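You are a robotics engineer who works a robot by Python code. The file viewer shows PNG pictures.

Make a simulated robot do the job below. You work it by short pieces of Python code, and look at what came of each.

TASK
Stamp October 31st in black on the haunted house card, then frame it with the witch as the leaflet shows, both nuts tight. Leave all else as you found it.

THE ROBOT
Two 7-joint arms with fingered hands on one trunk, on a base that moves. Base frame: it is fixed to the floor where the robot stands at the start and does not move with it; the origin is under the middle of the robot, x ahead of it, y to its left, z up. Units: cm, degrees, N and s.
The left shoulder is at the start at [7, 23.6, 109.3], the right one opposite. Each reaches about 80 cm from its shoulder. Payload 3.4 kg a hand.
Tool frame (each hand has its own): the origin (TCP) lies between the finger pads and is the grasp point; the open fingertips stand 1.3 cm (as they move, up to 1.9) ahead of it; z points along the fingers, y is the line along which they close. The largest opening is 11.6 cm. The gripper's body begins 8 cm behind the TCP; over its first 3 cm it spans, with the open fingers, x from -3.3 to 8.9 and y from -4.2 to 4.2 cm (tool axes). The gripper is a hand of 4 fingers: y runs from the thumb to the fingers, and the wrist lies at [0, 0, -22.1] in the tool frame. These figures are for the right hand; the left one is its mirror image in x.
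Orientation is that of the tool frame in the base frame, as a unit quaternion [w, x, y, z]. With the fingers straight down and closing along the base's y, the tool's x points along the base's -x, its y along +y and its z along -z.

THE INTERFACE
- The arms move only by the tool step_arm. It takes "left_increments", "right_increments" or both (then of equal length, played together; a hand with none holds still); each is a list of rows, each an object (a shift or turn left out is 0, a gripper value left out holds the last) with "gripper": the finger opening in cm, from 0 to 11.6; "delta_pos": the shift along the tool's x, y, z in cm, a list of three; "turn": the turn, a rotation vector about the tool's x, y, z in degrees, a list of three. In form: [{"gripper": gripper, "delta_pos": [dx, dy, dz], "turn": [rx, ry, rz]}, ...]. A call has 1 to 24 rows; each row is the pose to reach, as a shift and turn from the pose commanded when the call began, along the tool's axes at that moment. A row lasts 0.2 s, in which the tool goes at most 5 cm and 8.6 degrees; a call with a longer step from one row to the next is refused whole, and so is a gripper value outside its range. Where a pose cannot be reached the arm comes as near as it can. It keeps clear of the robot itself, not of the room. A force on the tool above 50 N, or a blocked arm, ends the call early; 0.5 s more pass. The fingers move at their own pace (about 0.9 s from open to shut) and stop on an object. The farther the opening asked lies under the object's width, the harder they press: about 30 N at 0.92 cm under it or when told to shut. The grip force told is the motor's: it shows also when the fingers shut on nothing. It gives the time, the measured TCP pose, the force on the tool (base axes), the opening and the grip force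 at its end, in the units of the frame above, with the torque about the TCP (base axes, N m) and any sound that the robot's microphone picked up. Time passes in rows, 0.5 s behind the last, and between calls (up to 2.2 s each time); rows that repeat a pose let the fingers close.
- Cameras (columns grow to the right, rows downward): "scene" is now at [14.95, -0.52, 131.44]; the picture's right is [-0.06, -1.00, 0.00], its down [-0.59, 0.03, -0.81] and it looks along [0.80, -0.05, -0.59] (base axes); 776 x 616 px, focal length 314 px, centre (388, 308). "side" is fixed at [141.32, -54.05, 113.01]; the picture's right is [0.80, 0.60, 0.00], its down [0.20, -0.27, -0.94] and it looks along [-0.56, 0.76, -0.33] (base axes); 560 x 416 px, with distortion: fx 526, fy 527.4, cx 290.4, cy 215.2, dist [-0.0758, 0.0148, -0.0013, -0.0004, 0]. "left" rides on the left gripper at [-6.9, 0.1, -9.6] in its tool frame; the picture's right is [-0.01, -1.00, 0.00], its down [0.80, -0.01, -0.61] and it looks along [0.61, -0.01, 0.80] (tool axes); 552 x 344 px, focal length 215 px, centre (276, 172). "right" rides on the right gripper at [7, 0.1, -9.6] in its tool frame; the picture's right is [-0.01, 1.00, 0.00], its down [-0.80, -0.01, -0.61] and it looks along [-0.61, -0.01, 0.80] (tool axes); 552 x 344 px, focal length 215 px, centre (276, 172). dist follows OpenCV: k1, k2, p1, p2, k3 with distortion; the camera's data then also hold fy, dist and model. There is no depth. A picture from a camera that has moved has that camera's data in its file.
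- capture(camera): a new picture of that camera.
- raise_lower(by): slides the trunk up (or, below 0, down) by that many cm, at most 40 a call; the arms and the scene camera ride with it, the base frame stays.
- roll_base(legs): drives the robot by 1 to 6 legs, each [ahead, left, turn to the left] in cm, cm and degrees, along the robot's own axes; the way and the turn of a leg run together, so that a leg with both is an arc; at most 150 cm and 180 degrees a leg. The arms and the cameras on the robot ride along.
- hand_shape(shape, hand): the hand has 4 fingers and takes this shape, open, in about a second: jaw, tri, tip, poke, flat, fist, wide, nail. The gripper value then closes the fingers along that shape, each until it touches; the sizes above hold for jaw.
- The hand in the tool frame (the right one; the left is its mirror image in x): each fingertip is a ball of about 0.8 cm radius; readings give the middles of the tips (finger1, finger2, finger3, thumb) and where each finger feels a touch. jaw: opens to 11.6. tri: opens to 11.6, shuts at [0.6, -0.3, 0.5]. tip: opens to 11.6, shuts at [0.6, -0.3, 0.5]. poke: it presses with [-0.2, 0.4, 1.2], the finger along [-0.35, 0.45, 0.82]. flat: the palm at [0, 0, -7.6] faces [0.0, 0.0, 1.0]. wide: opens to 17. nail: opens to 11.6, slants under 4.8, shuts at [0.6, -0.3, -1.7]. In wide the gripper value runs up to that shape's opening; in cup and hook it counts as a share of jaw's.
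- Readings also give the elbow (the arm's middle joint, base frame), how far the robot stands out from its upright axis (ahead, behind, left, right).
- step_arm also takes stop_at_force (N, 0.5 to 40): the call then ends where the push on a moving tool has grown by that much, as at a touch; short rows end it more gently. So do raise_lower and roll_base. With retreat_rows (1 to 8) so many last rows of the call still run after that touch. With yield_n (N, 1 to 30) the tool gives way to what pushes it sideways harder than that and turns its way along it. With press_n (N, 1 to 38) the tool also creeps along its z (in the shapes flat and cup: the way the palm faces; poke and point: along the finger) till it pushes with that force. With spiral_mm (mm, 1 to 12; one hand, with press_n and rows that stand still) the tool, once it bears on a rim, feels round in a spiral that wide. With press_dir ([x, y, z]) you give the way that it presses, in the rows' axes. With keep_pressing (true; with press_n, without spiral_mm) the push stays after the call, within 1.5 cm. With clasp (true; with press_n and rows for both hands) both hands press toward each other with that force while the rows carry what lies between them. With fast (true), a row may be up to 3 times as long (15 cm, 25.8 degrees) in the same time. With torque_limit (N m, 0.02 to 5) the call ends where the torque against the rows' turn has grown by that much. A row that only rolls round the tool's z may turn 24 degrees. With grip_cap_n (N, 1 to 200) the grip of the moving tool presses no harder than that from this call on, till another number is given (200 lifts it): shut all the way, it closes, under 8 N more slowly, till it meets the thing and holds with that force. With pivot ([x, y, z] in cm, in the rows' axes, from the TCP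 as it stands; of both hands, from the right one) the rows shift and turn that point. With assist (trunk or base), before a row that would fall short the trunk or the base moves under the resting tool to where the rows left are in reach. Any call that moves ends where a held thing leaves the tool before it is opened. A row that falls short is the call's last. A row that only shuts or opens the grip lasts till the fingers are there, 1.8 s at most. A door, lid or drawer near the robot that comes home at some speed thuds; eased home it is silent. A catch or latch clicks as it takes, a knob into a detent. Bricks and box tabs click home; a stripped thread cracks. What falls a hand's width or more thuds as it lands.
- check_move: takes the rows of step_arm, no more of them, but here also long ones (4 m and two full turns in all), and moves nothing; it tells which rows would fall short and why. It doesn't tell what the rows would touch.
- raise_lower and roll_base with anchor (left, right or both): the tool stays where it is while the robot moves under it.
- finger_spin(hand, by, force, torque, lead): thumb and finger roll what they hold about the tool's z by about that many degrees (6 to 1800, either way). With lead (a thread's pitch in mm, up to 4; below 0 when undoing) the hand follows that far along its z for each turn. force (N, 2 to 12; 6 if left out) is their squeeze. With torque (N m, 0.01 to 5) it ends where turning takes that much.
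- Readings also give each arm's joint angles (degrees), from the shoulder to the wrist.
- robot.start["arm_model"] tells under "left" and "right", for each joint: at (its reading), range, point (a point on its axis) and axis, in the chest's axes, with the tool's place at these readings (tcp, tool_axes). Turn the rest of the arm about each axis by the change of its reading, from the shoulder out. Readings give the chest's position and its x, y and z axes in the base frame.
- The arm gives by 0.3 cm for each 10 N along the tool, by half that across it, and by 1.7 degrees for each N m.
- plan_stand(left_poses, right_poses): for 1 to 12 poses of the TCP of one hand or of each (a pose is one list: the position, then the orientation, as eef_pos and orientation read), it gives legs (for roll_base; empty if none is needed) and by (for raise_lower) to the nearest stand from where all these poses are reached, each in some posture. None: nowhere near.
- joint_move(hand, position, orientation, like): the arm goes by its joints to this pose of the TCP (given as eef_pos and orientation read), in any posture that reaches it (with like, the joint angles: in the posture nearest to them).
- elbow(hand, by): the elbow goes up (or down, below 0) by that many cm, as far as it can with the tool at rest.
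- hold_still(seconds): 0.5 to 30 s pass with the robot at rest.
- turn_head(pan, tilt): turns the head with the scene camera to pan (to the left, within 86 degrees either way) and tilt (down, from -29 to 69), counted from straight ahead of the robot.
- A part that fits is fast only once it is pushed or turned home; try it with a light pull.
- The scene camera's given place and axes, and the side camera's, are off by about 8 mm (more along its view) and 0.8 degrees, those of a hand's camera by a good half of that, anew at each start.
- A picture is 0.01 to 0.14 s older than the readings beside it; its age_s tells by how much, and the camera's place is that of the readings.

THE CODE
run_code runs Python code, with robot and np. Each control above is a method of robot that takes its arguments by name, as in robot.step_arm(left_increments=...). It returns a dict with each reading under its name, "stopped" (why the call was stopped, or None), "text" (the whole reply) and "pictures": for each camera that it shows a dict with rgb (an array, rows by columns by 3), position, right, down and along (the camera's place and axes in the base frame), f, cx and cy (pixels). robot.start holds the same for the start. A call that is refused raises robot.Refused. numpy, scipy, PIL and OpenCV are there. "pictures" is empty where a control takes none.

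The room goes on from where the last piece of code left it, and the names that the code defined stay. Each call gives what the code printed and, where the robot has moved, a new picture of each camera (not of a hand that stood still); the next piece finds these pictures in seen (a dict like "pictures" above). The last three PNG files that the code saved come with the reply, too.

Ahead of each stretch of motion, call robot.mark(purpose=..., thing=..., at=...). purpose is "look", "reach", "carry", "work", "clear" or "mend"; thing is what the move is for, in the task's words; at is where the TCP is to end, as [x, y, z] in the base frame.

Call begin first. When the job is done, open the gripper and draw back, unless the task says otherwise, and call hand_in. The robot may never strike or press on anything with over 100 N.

Request:
begin()

```text
The code runs in /workdir/runs/start0.
time: 0.0
left_eef_pos: [40.73, 20.37, 95.71]
left_orientation: [-0.001, 0.0, 1.0, 0.0]
left_wrist_force: [0.0, -0.1, -0.8]
left_torque: [0.01, -0.01, -0.02]
left_width: 11.58
left_finger_force: 0.0
left_shape: jaw
left_fingertips: [[-1.81, 6.64, 0.49], [1.93, 6.57, 0.53], [1.93, -6.64, 0.56], [-1.96, -6.59, 0.45]]
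left_joint angles: [71.9, 51.4, -52.9, 118.1, -89.6, 115.2, -26.8]
left_elbow: [25.87, 43.47, 105.31]
right_eef_pos: [45.06, -15.13, 99.75]
right_orientation: [0.0, -0.001, 1.0, 0.0]
right_wrist_force: [0.3, -0.1, 0.8]
right_torque: [0.0, 0.02, 0.01]
right_width: 11.61
right_finger_force: 0.1
right_shape: jaw
right_fingertips: [[1.96, 6.62, 0.5], [-1.94, 6.54, 0.48], [-1.89, -6.55, 0.5], [1.84, -6.58, 0.52]]
right_joint angles: [85.6, 38.4, -62.1, 102.8, -87.9, 115.2, 154.0]
right_elbow: [30.19, -38.66, 109.24]
trunk travel left (down, up): [-60.0, 34.0]
robot x, y, heading: [-0.17, 0.01, 0.3]
stands out: [50.3, 26.3, 51.0, 46.0]
chest position: [0.29, 0.15, 109.25]
chest axes: [[1.0, 0.0, -0.0028], [0.0, 1.0, -0.0002], [0.0028, 0.0002, 1.0]]
head pan, tilt: [-3.2, 36.1]
at 0 s; pictures: scene, right, left, side
```

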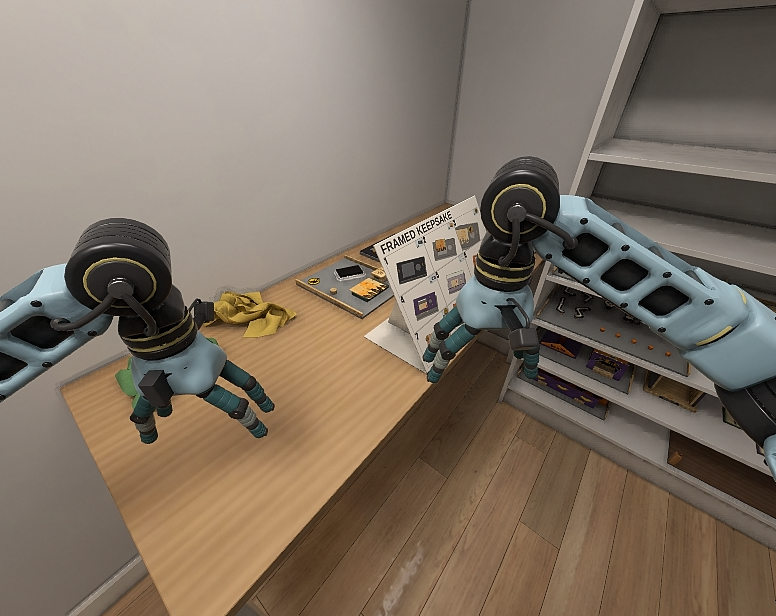

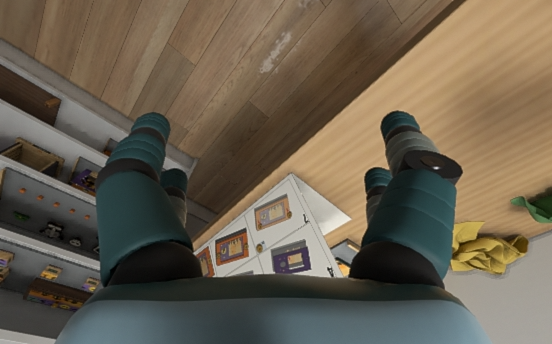

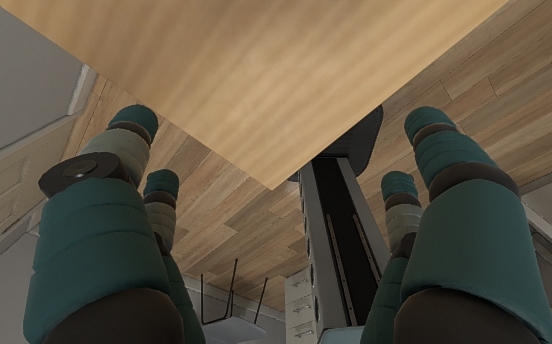

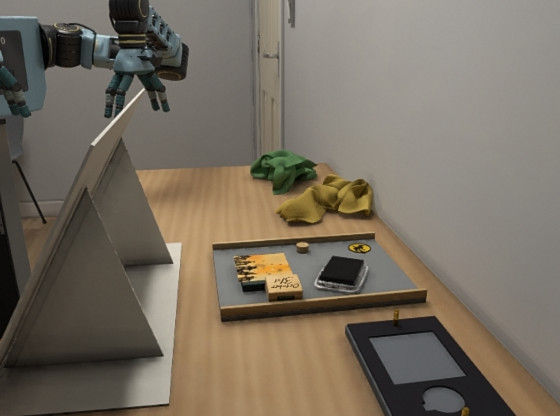

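```python
from PIL import Image
import cv2, json
print(robot.start.keys())
P=robot.start['pictures']
for k,v in P.items():
    print(k,{a:(b if a!='rgb' else b.shape) for a,b in v.items()})
def crop(pic,box,s,name):
    im=Image.fromarray(pic['rgb']).crop(box)
    im=im.resize((int(im.width*s),int(im.height*s)),Image.LANCZOS); im.save(name)
crop(P['scene'],(280,180,520,390),5,'a.png')
crop(P['scene'],(500,240,776,520),4,'b.png')
crop(P['side'],(180,200,560,416),3.5,'c.png')
print(robot.start['arm_model'])
print([m for m in dir(robot) if not m.startswith('_')])
```

```text
dict_keys(['stopped', 'text', 'time', 'left_eef_pos', 'left_orientation', 'left_wrist_force', 'left_torque', 'left_width', 'left_finger_force', 'left_shape', 'left_fingertips', 'left_joint angles', 'left_elbow', 'right_eef_pos', 'right_orientation', 'right_wrist_force', 'right_torque', 'right_width', 'right_finger_force', 'right_shape', 'right_fingertips', 'right_joint angles', 'right_elbow', 'trunk travel left (down, up)', 'robot x, y, heading', 'stands out', 'chest position', 'chest axes', 'head pan, tilt', 'pictures', 'arm_model'])
scene {'position': array([ 14.95,  -0.52, 131.44]), 'right': array([-5.670e-02, -9.984e-01,  4.000e-04]), 'down': array([-0.5908,  0.0332, -0.8061]), 'along': array([ 0.8048, -0.0459, -0.5917]), 'f': 314.5, 'cx': 388.0, 'cy': 308.0, 'age_s': 0.048, 'rgb': (616, 776, 3)}
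right {'position': array([ 37.93, -15.23, 109.24]), 'right': array([0.0108, 1.    , 0.0013]), 'down': array([ 0.795 , -0.0093,  0.6065]), 'along': array([ 0.6065, -0.0055, -0.7951]), 'f': 215.4, 'cx': 276.0, 'cy': 172.0, 'age_s': 0.022, 'rgb': (344, 552, 3)}
left {'position': array([ 47.58,  20.44, 105.41]), 'right': array([ 7.1e-03, -1.0e+00, -4.0e-04]), 'down': array([-0.7935, -0.0058,  0.6085]), 'along': array([-0.6084, -0.004 , -0.7936]), 'f': 215.4, 'cx': 276.0, 'cy': 172.0, 'age_s': 0.05, 'rgb': (344, 552, 3)}
side {'position': array([141.32, -54.05, 113.01]), 'right': array([0.8025, 0.5966, 0.    ]), 'down': array([ 0.1982, -0.2666, -0.9432]), 'along': array([-0.5628,  0.7569, -0.3322]), 'f': 526.0, 'cx': 290.4, 'cy': 215.2, 'fy': 527.4, 'dist': array([-0.0758,  0.0148, -0.0013, -0.0004,  0.    ]), 'model': 'radial', 'age_s': 0.079, 'rgb': (416, 560, 3)}
{'left': {'at': [71.86, 51.36, -52.89, 118.13, -89.64, 115.19, -26.84], 'range': [[-66.0, 170.0], [-23.0, 147.0], [-147.0, 147.0], [2.0, 144.0], [-164.0, 164.0], [-115.0, 115.0], [-172.0, 172.0]], 'point': [[6.69, 16.89, 0.03], [6.69, 23.58, 0.03], [11.57, 29.99, -1.55], [25.17, 43.52, -4.14], [31.67, 36.98, 0.04], [40.07, 20.31, 8.85], [40.09, 20.32, 3.35]], 'axis': [[0.0, -1.0, -0.0002], [0.3087, -0.0002, 0.9512], [-0.5939, -0.7811, 0.1926], [0.202, -0.3765, -0.9041], [-0.4068, 0.8075, -0.4272], [0.8922, 0.4517, 0.0043], [-0.0046, -0.0003, 1.0]], 'slides': [False, False, False, False, False, False, False], 'tcp': [40.17, 20.32, -13.29], 'tool_axes': [[-1.0, -0.0002, -0.0046], [-0.0002, 1.0, 0.0003], [0.0046, 0.0003, -1.0]]}, 'right': {'at': [85.6, 38.37, -62.11, 102.76, -87.89, 115.22, 154.01], 'range': [[-66.0, 170.0], [-23.0, 147.0], [-147.0, 147.0], [2.0, 144.0], [-164.0, 164.0], [-115.0, 115.0], [-172.0, 172.0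]], 'point': [[6.69, -16.94, 0.02], [6.69, -23.63, 0.02], [13.11, -28.73, -0.45], [29.74, -38.62, -0.35], [36.13, -32.03, 3.92], [44.28, -15.25, 12.76], [44.3, -15.25, 7.27]], 'axis': [[0.0, -1.0, -0.0002], [-0.074, 0.0002, -0.9973], [0.7819, -0.6207, -0.0581], [-0.2242, -0.367, 0.9028], [0.3946, 0.8128, 0.4285], [-0.8987, 0.4385, -0.0042], [0.005, 0.0006, -1.0]], 'slides': [False, False, False, False, False, False, False], 'tcp': [44.39, -15.24, -9.38], 'tool_axes': [[-1.0, 0.0003, -0.005], [0.0003, 1.0, 0.0006], [0.005, 0.0006, -1.0]]}}
['Refused', 'start']
at 0 s; pictures: a.png, b.png, c.png
```

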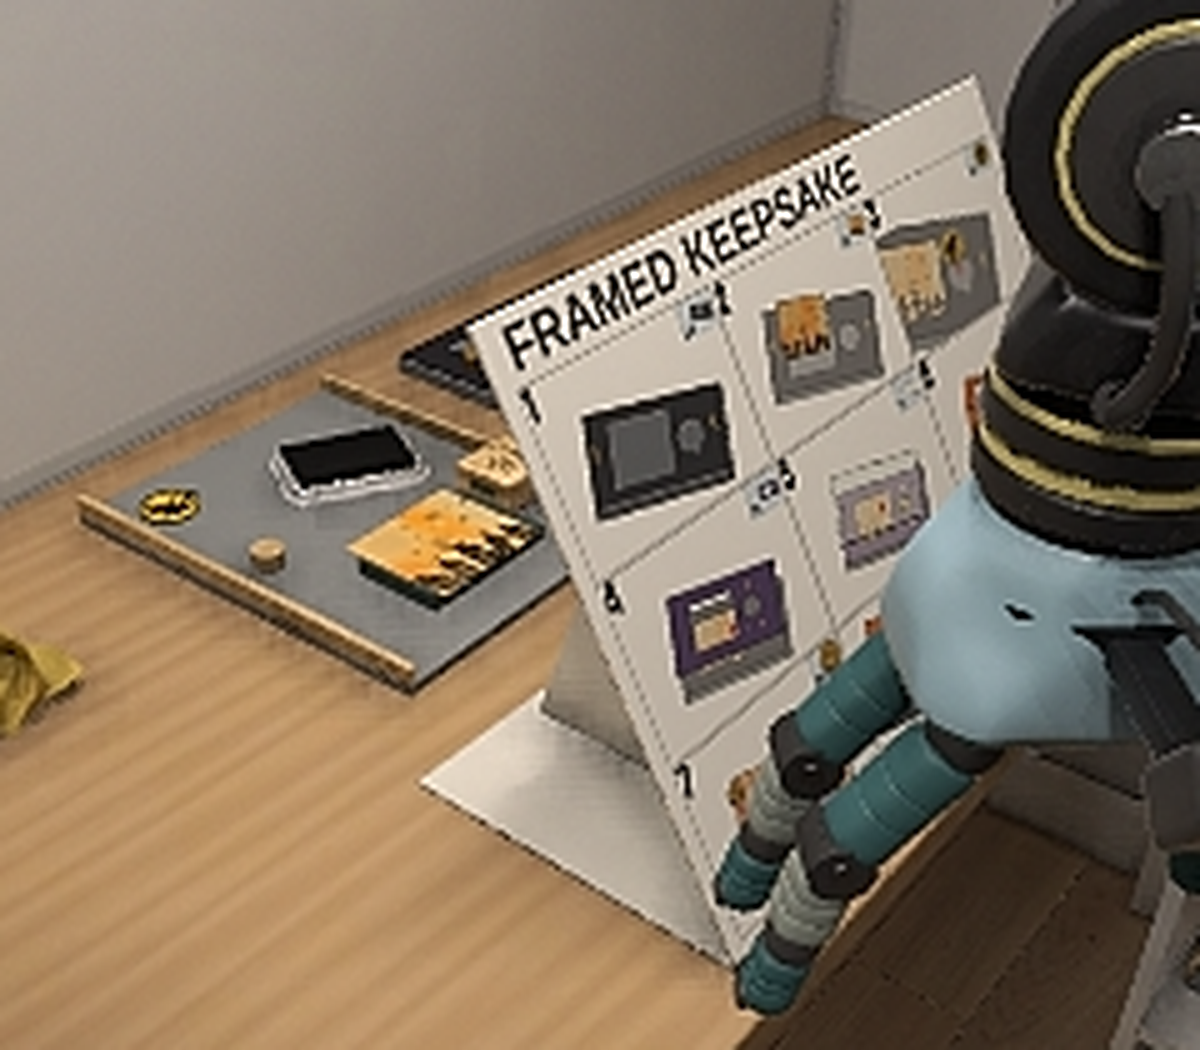

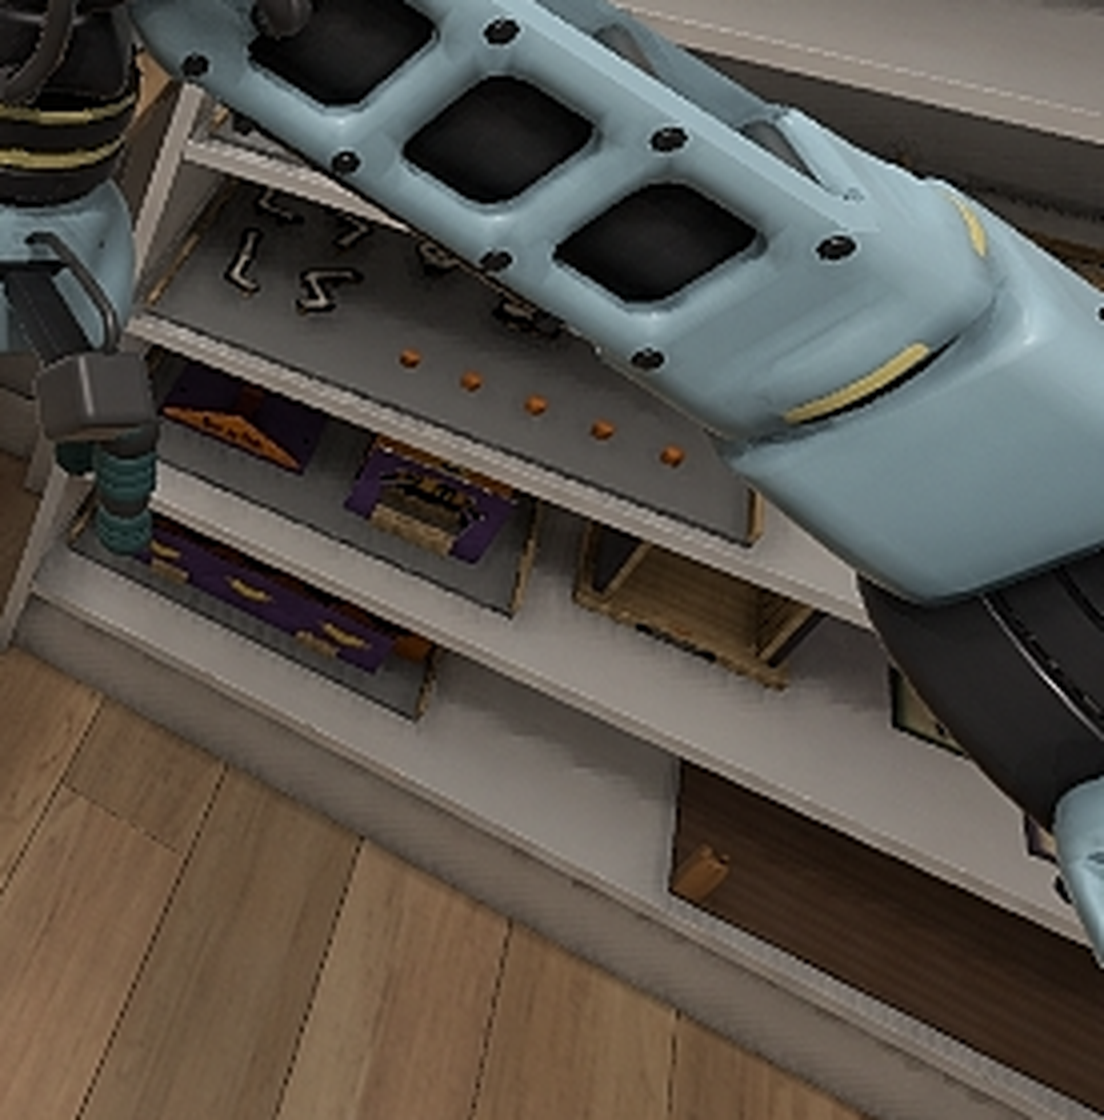

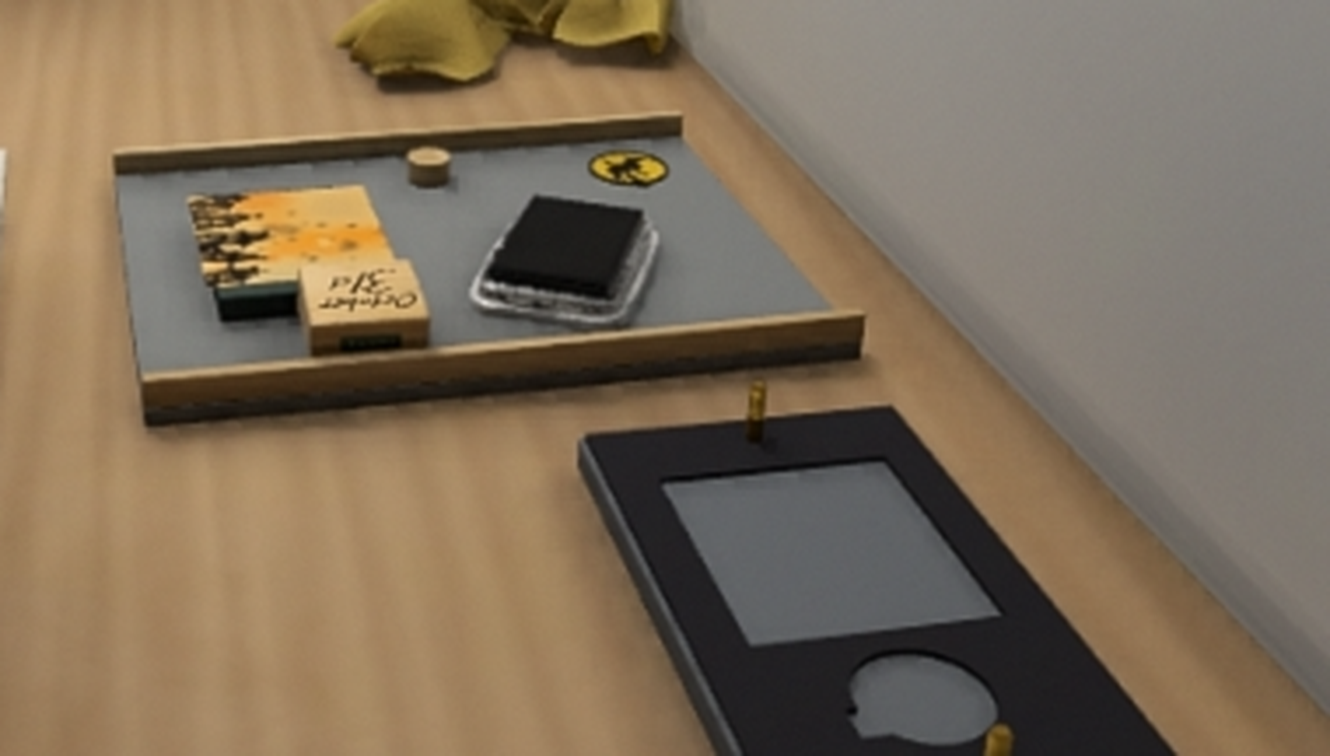

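```python
def ray(pic,u,v):
    if 'dist' in pic and pic['dist'] is not None:
        K=np.array([[pic['f'],0,pic['cx']],[0,pic['fy'],pic['cy']],[0,0,1]])
        x,y=cv2.undistortPoints(np.array([[[u,v]]],float),K,np.array(pic['dist']))[0,0]
    else:
        x=(u-pic['cx'])/pic['f']; y=(v-pic['cy'])/pic['f']
    d=x*np.array(pic['right'])+y*np.array(pic['down'])+np.array(pic['along'])
    return np.array(pic['position'],float), d/np.linalg.norm(d)
def onz(pic,u,v,z):
    o,d=ray(pic,u,v); return o+d*(z-o[2])/d[2]
def tri(*obs):
    A=np.zeros((3,3));b=np.zeros(3);R=[]
    for pic,u,v in obs:
        o,d=ray(pic,u,v); M=np.eye(3)-np.outer(d,d);A+=M;b+=M@o;R.append((o,M))
    p=np.linalg.solve(A,b)
    return p,[round(float(np.linalg.norm(M@(p-o))),2) for o,M in R]
def proj(pic,p):
    p=np.atleast_2d(np.array(p,float))-np.array(pic['position'])
    x=p@pic['right'];y=p@pic['down'];z=p@pic['along'];x=x/z;y=y/z
    if 'dist' in pic and pic['dist'] is not None:
        k1,k2,p1,p2,k3=pic['dist'];r=x*x+y*y;s=1+k1*r+k2*r*r
        x,y=x*s+2*p1*x*y+p2*(r+2*x*x),y*s+p1*(r+2*y*y)+2*p2*x*y
        return np.c_[x*pic['f']+pic['cx'],y*pic['fy']+pic['cy']]
    return np.c_[x*pic['f']+pic['cx'],y*pic['f']+pic['cy']]
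np.set_printoptions(precision=2,suppress=True,linewidth=160)
S0=P['scene'];D0=P['side']
def sc(x,y): return (S0,280+x/5,180+y/5)
def sd(x,y): return (D0,180+x/3.5,200+y/3.5)
print('witch',tri(sc(169,505),sd(629,168)))
print('knob',tri(sc(267,548),sd(429,155)))
print('tray c',tri(sc(412,690),sd(117,178)))
print('tray c2',tri(sc(322,377),sd(864,314)))
print('frame corner',tri(sc(400,355),sd(582,437)))
print('stand',tri(sc(422,781),(D0,181,243)))
print('stand top',tri(sc(467,324),(D0,143,90)))
print('stand top2',tri(sc(975,75),(D0,92,145)))
for z in (72,75):
  for n,(u,v) in dict(tcorner=(61,389),t2=(165,615),t3=(225,615),t4=(430,385),tfar=(447,203)).items(): print(z,n,onz(S0,u,v,z))
  print(onz(P['left'],273,190,z))
for n,(u,v) in dict(shelf1=(503,401),shelf2=(775,545)).items(): print(n,onz(S0,u,v,0))
```

```text
witch (array([102.26,  18.16,  78.74]), [0.2, 0.2])
knob (array([95.27, 11.31, 79.86]), [0.07, 0.07])
tray c (array([83.05,  2.71, 78.37]), [0.12, 0.12])
tray c2 (array([117.97,   9.18,  79.56]), [0.25, 0.25])
frame corner (array([113.11,   0.66,  80.1 ]), [4.33, 4.33])
stand (array([75.74,  2.15, 78.16]), [0.12, 0.12])
stand top (array([ 73.17,  -0.94, 104.38]), [0.05, 0.05])
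stand top2 (array([104.01, -30.36, 104.5 ]), [0.14, 0.14])
72 tcorner [67.84 73.86 72.  ]
72 t2 [26.52 29.42 72.  ]
72 t3 [26.05 21.21 72.  ]
72 t4 [ 64.11 -13.41  72.  ]
72 tfar [197.68 -45.54  72.  ]
[17.23 20.86 72.  ]
75 tcorner [65.17 70.11 75.  ]
75 t2 [25.93 27.9  75.  ]
75 t3 [25.49 20.11 75.  ]
75 t4 [ 61.63 -12.76  75.  ]
75 tfar [188.46 -43.27  75.  ]
[19.95 20.83 75.  ]
shelf1 [111.46 -64.05   0.  ]
shelf2 [  46.73 -137.53    0.  ]
at 0 s; pictures: none, as the robot has not moved
```

```python
def crop(pic,box,s,name,rot=0,gain=1):
    a=pic['rgb']
    if gain!=1: a=(255*(a/255.)**(1/gain)).astype(np.uint8)
    im=Image.fromarray(a).crop(box)
    im=im.resize((int(im.width*s),int(im.height*s)),Image.LANCZOS)
    if rot: im=im.rotate(rot,expand=True)
    im.save(name)
crop(P['right'],(180,160,380,290),6,'a.png',180)
crop(P['right'],(0,50,140,344),4,'b.png',180,1.4)
crop(P['left'],(250,80,420,344),4,'c.png',180,1.4)
from scipy.spatial.transform import Rotation as Rot
def q_of(R):
    x,y,z,w=Rot.from_matrix(R).as_quat(); return [float(w),float(x),float(y),float(z)]
def R_of(q): return Rot.from_quat([q[1],q[2],q[3],q[0]]).as_matrix()
Rdown=np.diag([-1.,1,-1])
def Rz(a): return Rot.from_euler('z',a,degrees=True).as_matrix()
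for yaw in (47,137,-43):
  for hand in ('left','right'):
    r=robot.plan_stand(**{hand+'_poses':[[102.3,18.2,79.5]+q_of(Rz(yaw)@Rdown)]})
    print(yaw,hand,r['text'])
```

```text
47 left legs: [[52.5, -15.0, 0.0]]
by: 0.0
47 right legs: [[45.0, -7.5, 0.0], [0.0, 0.0, 60.0]]
by: 0.0
137 left legs: [[52.5, -15.0, 0.0]]
by: 0.0
137 right legs: [[45.0, -7.5, 0.0], [0.0, 0.0, 60.0]]
by: 0.0
-43 left legs: [[52.5, -15.0, 0.0]]
by: 0.0
-43 right legs: [[45.0, -7.5, 0.0], [0.0, 0.0, 60.0]]
by: 0.0
at 0 s; pictures: scene, side, a.png, b.png, c.png
```

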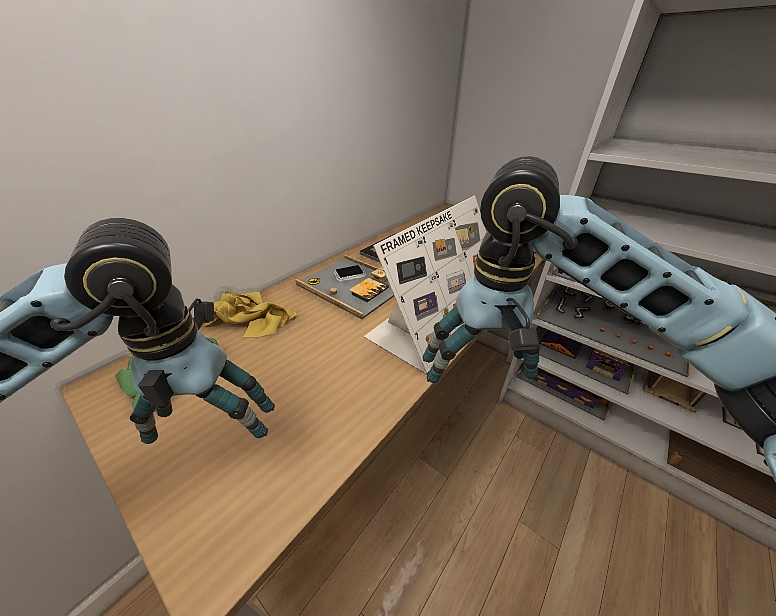

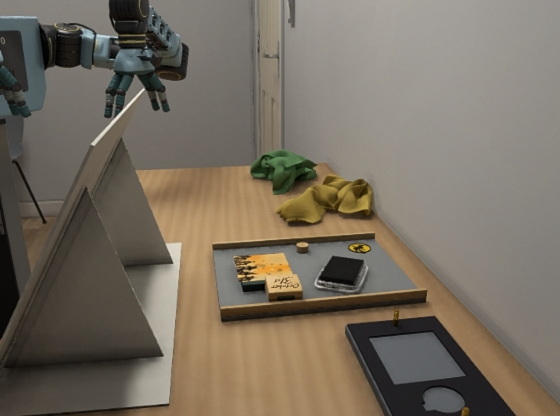

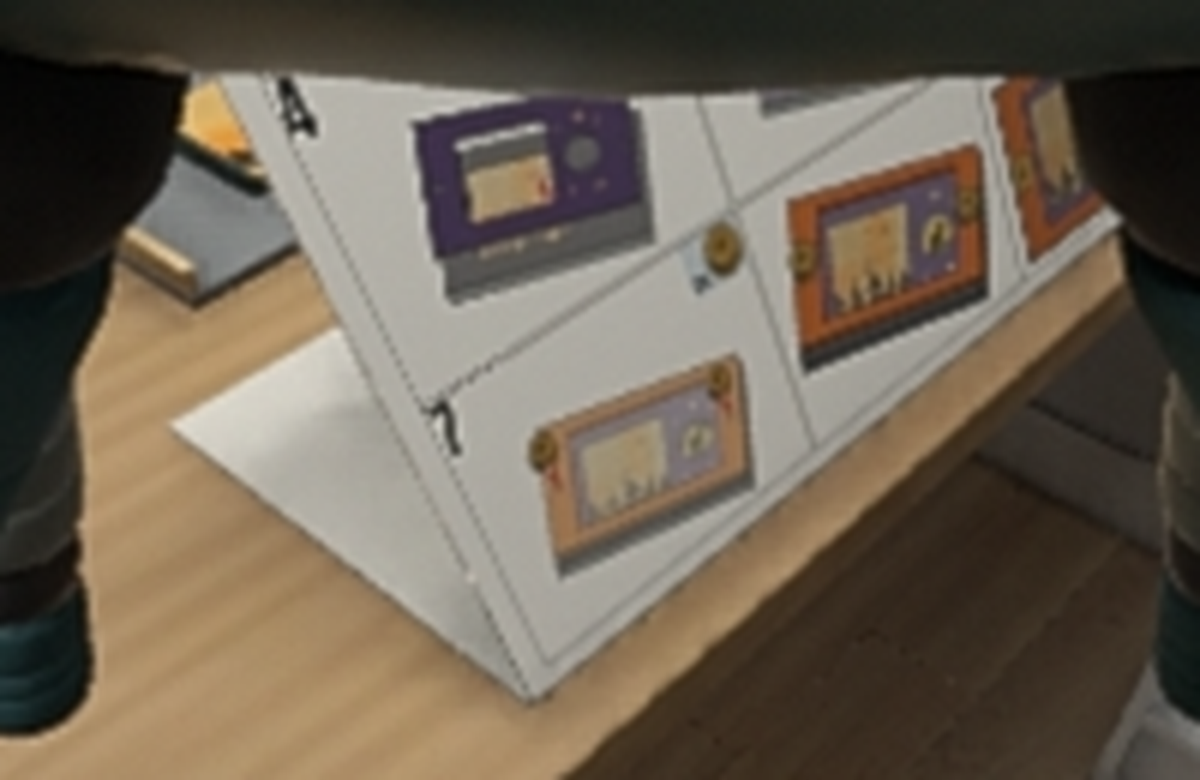

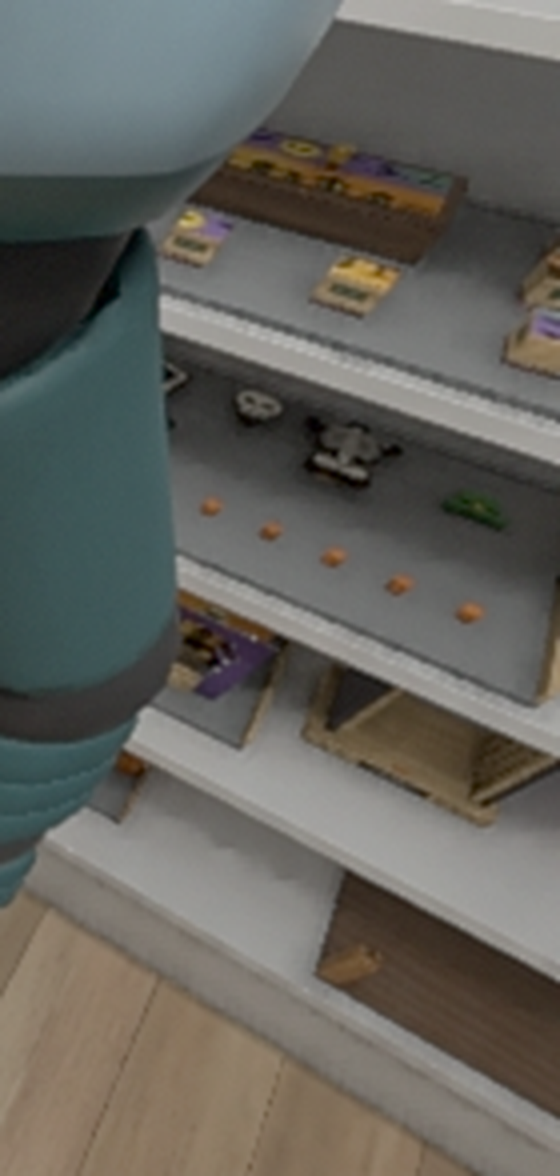

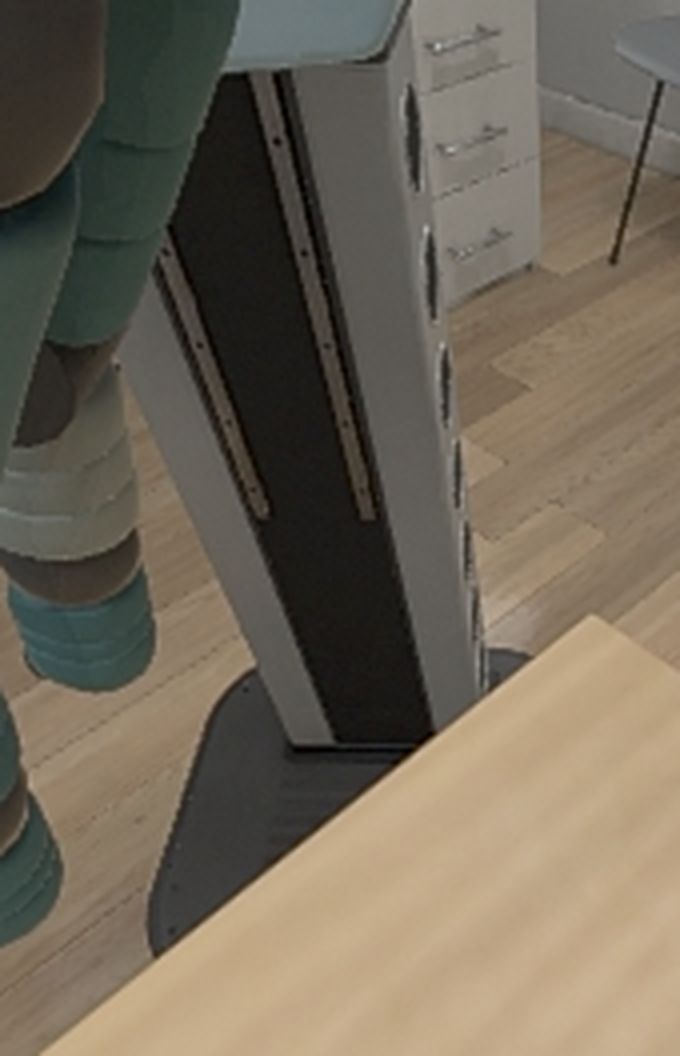

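```python
TH=-43.0
UA=np.array([np.cos(np.radians(TH)),np.sin(np.radians(TH)),0]);UB=np.array([-UA[1],UA[0],0]);T0=np.array([22.5,20.8,0])
RT=np.c_[UA,UB,[0,0,1]]   # table axes in base
def W(a,b,z): return T0+RT@np.array([a,b,z],float)
def Tb(p): return (np.array(p,float)-T0)@RT
last=dict(robot.start)
def keep(r):
    global last
    last.update({k:v for k,v in r.items() if k!='pictures'}); return r
def leg_to(a,b,head):
    x,y,h=last['robot x, y, heading']
    d=Rz(-h)@(W(a,b,0)-np.array([x,y,0])); th=head-h
    v=Rz(-th/2)@d
    if abs(th)>1e-3: v*=np.radians(th/2)/np.sin(np.radians(th/2))
    return [float(v[0]),float(v[1]),float(th)]
print(Tb([0,0,0]),leg_to(68,-32,47))
robot.mark(purpose='look',thing='leaflet',at=[float(x) for x in W(83,13,115)])
r=keep(robot.raise_lower(by=15))
r=keep(robot.roll_base(legs=[leg_to(68,-32,47)]))
print(r['text']); print(Tb(list(r['robot x, y, heading'][:2])+[0]))
```

```text
[ -2.27 -30.56   0.  ] [27.43128872213767, -67.00344645248312, 46.7]
time: 6.4
left_eef_pos: [62.66, -6.32, 110.79]
left_orientation: [0.0, -0.399, 0.917, -0.002]
left_wrist_force: [-0.2, 0.3, 0.0]
left_torque: [-0.02, 0.0, -0.01]
left_width: 11.58
left_finger_force: 0.1
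left_shape: jaw
left_fingertips: [[-1.81, 6.64, 0.49], [1.93, 6.57, 0.53], [1.93, -6.64, 0.56], [-1.96, -6.59, 0.45]]
left_joint angles: [71.2, 51.4, -52.5, 118.3, -89.9, 115.2, -26.9]
left_elbow: [35.41, -1.74, 120.08]
right_eef_pos: [91.66, -27.55, 114.84]
right_orientation: [-0.001, -0.399, 0.917, -0.001]
right_wrist_force: [-0.2, 0.7, 0.1]
right_torque: [-0.02, -0.01, -0.02]
right_width: 11.61
right_finger_force: 0.1
right_shape: jaw
right_fingertips: [[1.96, 6.62, 0.5], [-1.94, 6.54, 0.48], [-1.89, -6.55, 0.5], [1.84, -6.58, 0.52]]
right_joint angles: [85.0, 38.3, -61.7, 103.0, -88.3, 115.3, 154.1]
right_elbow: [98.66, -54.67, 123.68]
trunk travel left (down, up): [-75.2, 18.8]
robot x, y, heading: [49.91, -50.06, 47.0]
stands out: [50.2, 26.3, 51.1, 45.8]
chest position: [49.96, -49.69, 124.53]
chest axes: [[0.6819, 0.7314, -0.0025], [-0.7314, 0.6819, -0.0014], [0.0007, 0.0027, 1.0]]
head pan, tilt: [-3.2, 36.1]
cut short: leg 1
[ 68.37 -33.13   0.  ]
at 6 s; pictures: scene, right, left, side
```

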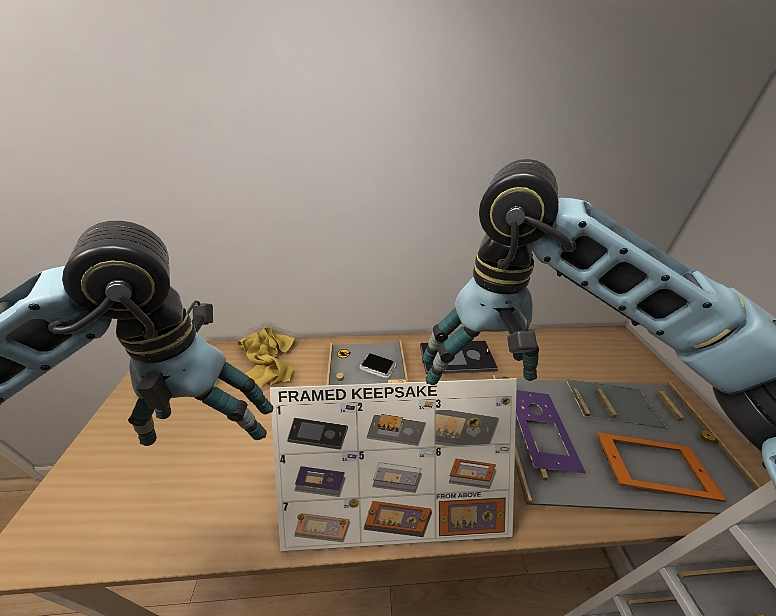

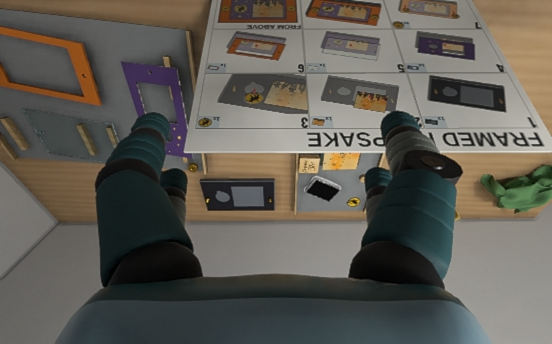

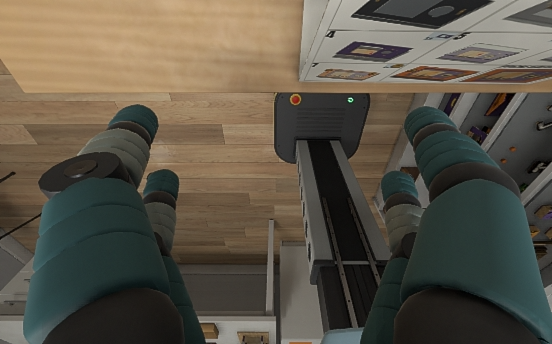

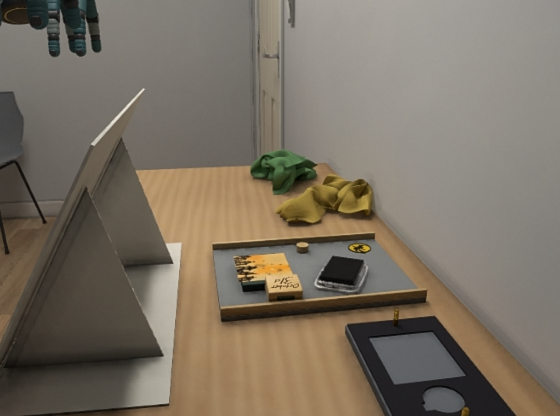

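```python
print(r['stopped'], r.keys())
V1=dict(seen)
S1=seen['scene'];R1=seen['right']
crop(S1,(265,370,525,560),5,'a.png')
crop(S1,(500,360,776,530),5,'b.png')
crop(R1,(0,0,552,230),2.6,'c.png',180)
```

```text
None dict_keys(['stopped', 'text', 'time', 'left_eef_pos', 'left_orientation', 'left_wrist_force', 'left_torque', 'left_width', 'left_finger_force', 'left_shape', 'left_fingertips', 'left_joint angles', 'left_elbow', 'right_eef_pos', 'right_orientation', 'right_wrist_force', 'right_torque', 'right_width', 'right_finger_force', 'right_shape', 'right_fingertips', 'right_joint angles', 'right_elbow', 'trunk travel left (down, up)', 'robot x, y, heading', 'stands out', 'chest position', 'chest axes', 'head pan, tilt', 'cut short', 'pictures'])
at 6 s; pictures: a.png, b.png, c.png
```

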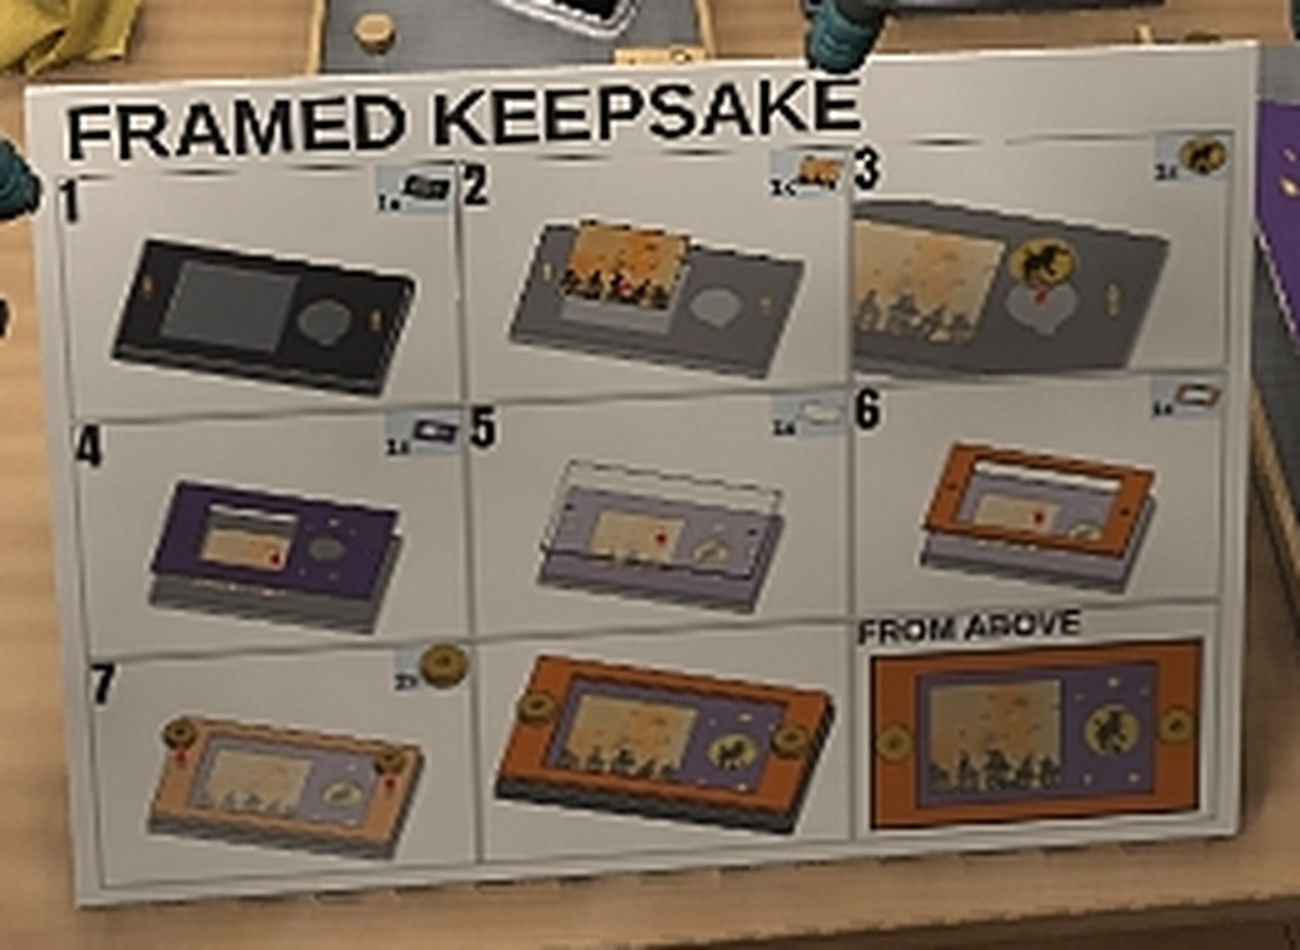

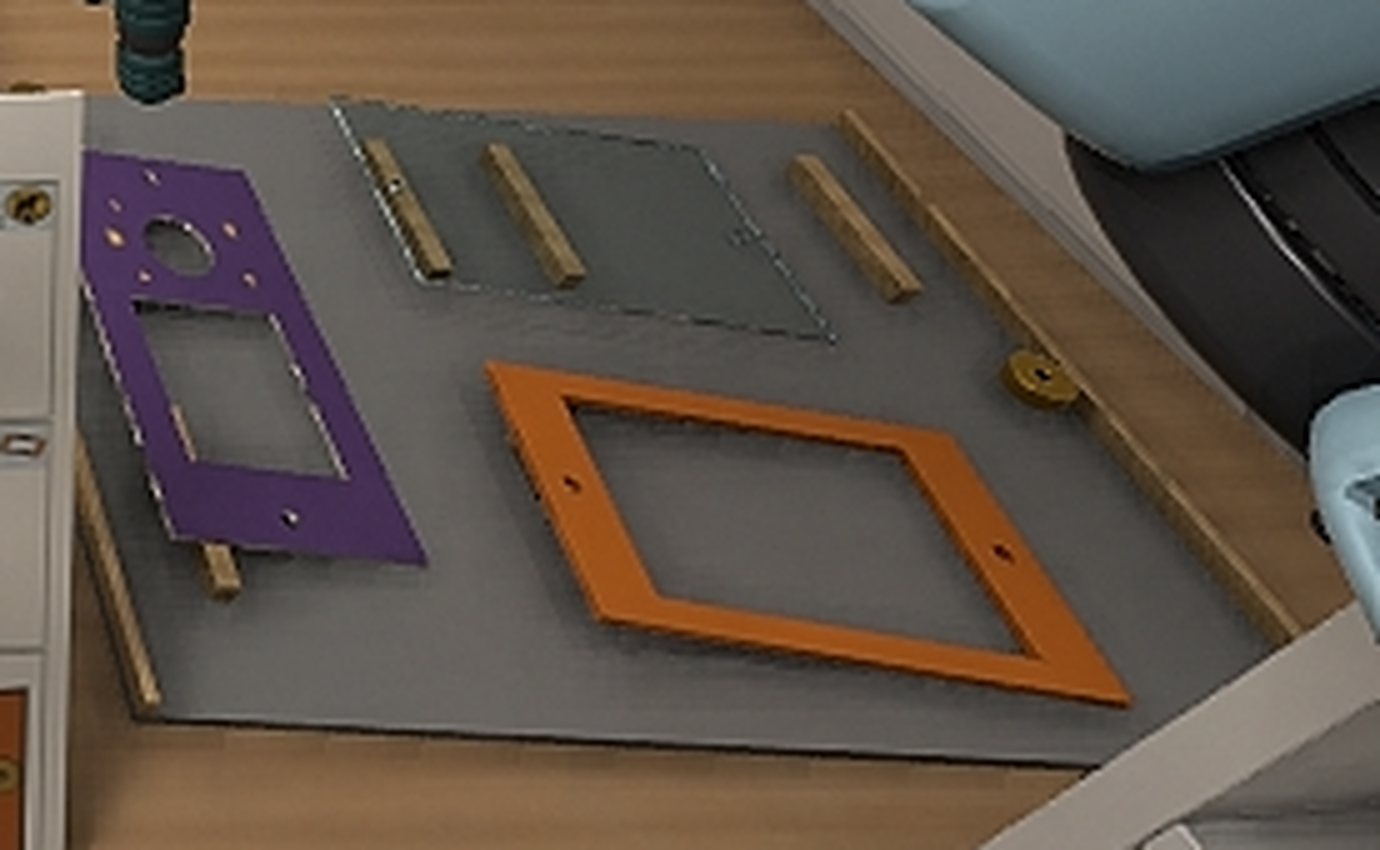

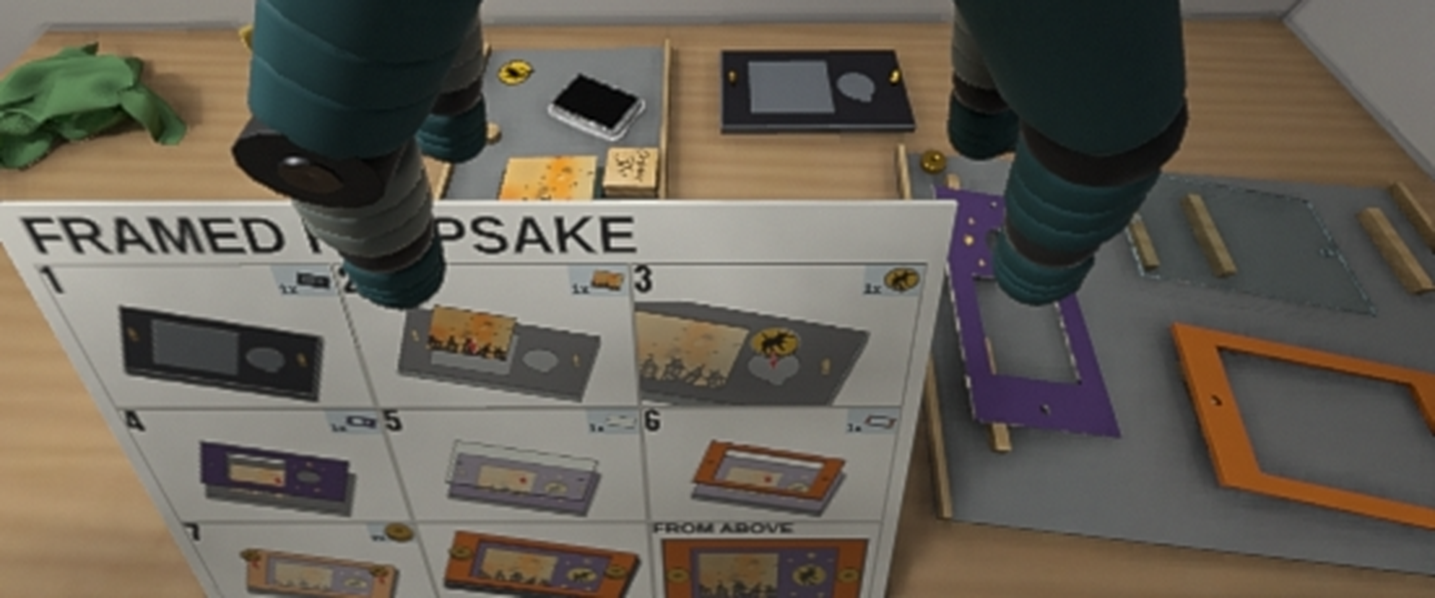

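```python
from PIL import ImageDraw
def ortho(pic,a0,a1,b0,b1,z,s,name=None,grid=5,gain=1,ret=False):
    aa=a0+(np.arange(int((a1-a0)*s))+.5)/s; bb=b1-(np.arange(int((b1-b0)*s))+.5)/s
    A,B=np.meshgrid(aa,bb); pts=T0+np.c_[A.ravel(),B.ravel(),np.full(A.size,z)]@RT.T
    uv=proj(pic,pts).astype(np.float32)
    src=pic['rgb']
    if gain!=1: src=(255*(src/255.)**(1/gain)).astype(np.uint8)
    im=cv2.remap(src,uv[:,0].reshape(A.shape)-.5,uv[:,1].reshape(A.shape)-.5,cv2.INTER_CUBIC)
    if ret: return im
    im=Image.fromarray(im);d=ImageDraw.Draw(im,'RGBA')
    if grid:
        for a in np.arange(np.ceil(a0/grid)*grid,a1,grid):
            d.line([((a-a0)*s,0),((a-a0)*s,im.height)],fill=(0,255,255,70));d.text(((a-a0)*s+2,2),'%g'%a,fill=(255,0,0,255))
        for b in np.arange(np.ceil(b0/grid)*grid,b1,grid):
            d.line([(0,(b1-b)*s),(im.width,(b1-b)*s)],fill=(0,255,255,70));d.text((2,(b1-b)*s+2),'%g'%b,fill=(255,0,0,255))
    if name: im.save(name)
    return im
ortho(S1,45,165,-10,65,79,11,'a.png')
ortho(R1,45,165,-10,65,79,11,'b.png')
ortho(D0,45,115,15,65,79,18,'c.png')
print(Tb(S1['position']),Tb(R1['position']),Tb(D0['position']))
L1=V1['left']
for uv in [(276,150),(370,110),(297,141),(340,141),(313,262)]: print(uv,[Tb(onz(L1,*uv,z)) for z in (15,25)])
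```

```text
[ 68.72 -18.24 146.64] [ 83.39   4.78 124.33] [137.95  26.29 113.01]
(276, 150) [array([ 48.46, -50.68,  15.  ]), array([ 48.38, -44.51,  25.  ])]
(370, 110) [array([ 95.82, -26.69,  15.  ]), array([ 91.26, -22.8 ,  25.  ])]
(297, 141) [array([ 60.08, -44.75,  15.  ]), array([ 58.91, -39.15,  25.  ])]
(340, 141) [array([ 84.01, -44.58,  15.  ]), array([ 80.56, -38.99,  25.  ])]
(313, 262) [array([  83.1 , -169.42,   15.  ]), array([  79.74, -152.  ,   25.  ])]
at 6 s; pictures: a.png, b.png, c.png
```

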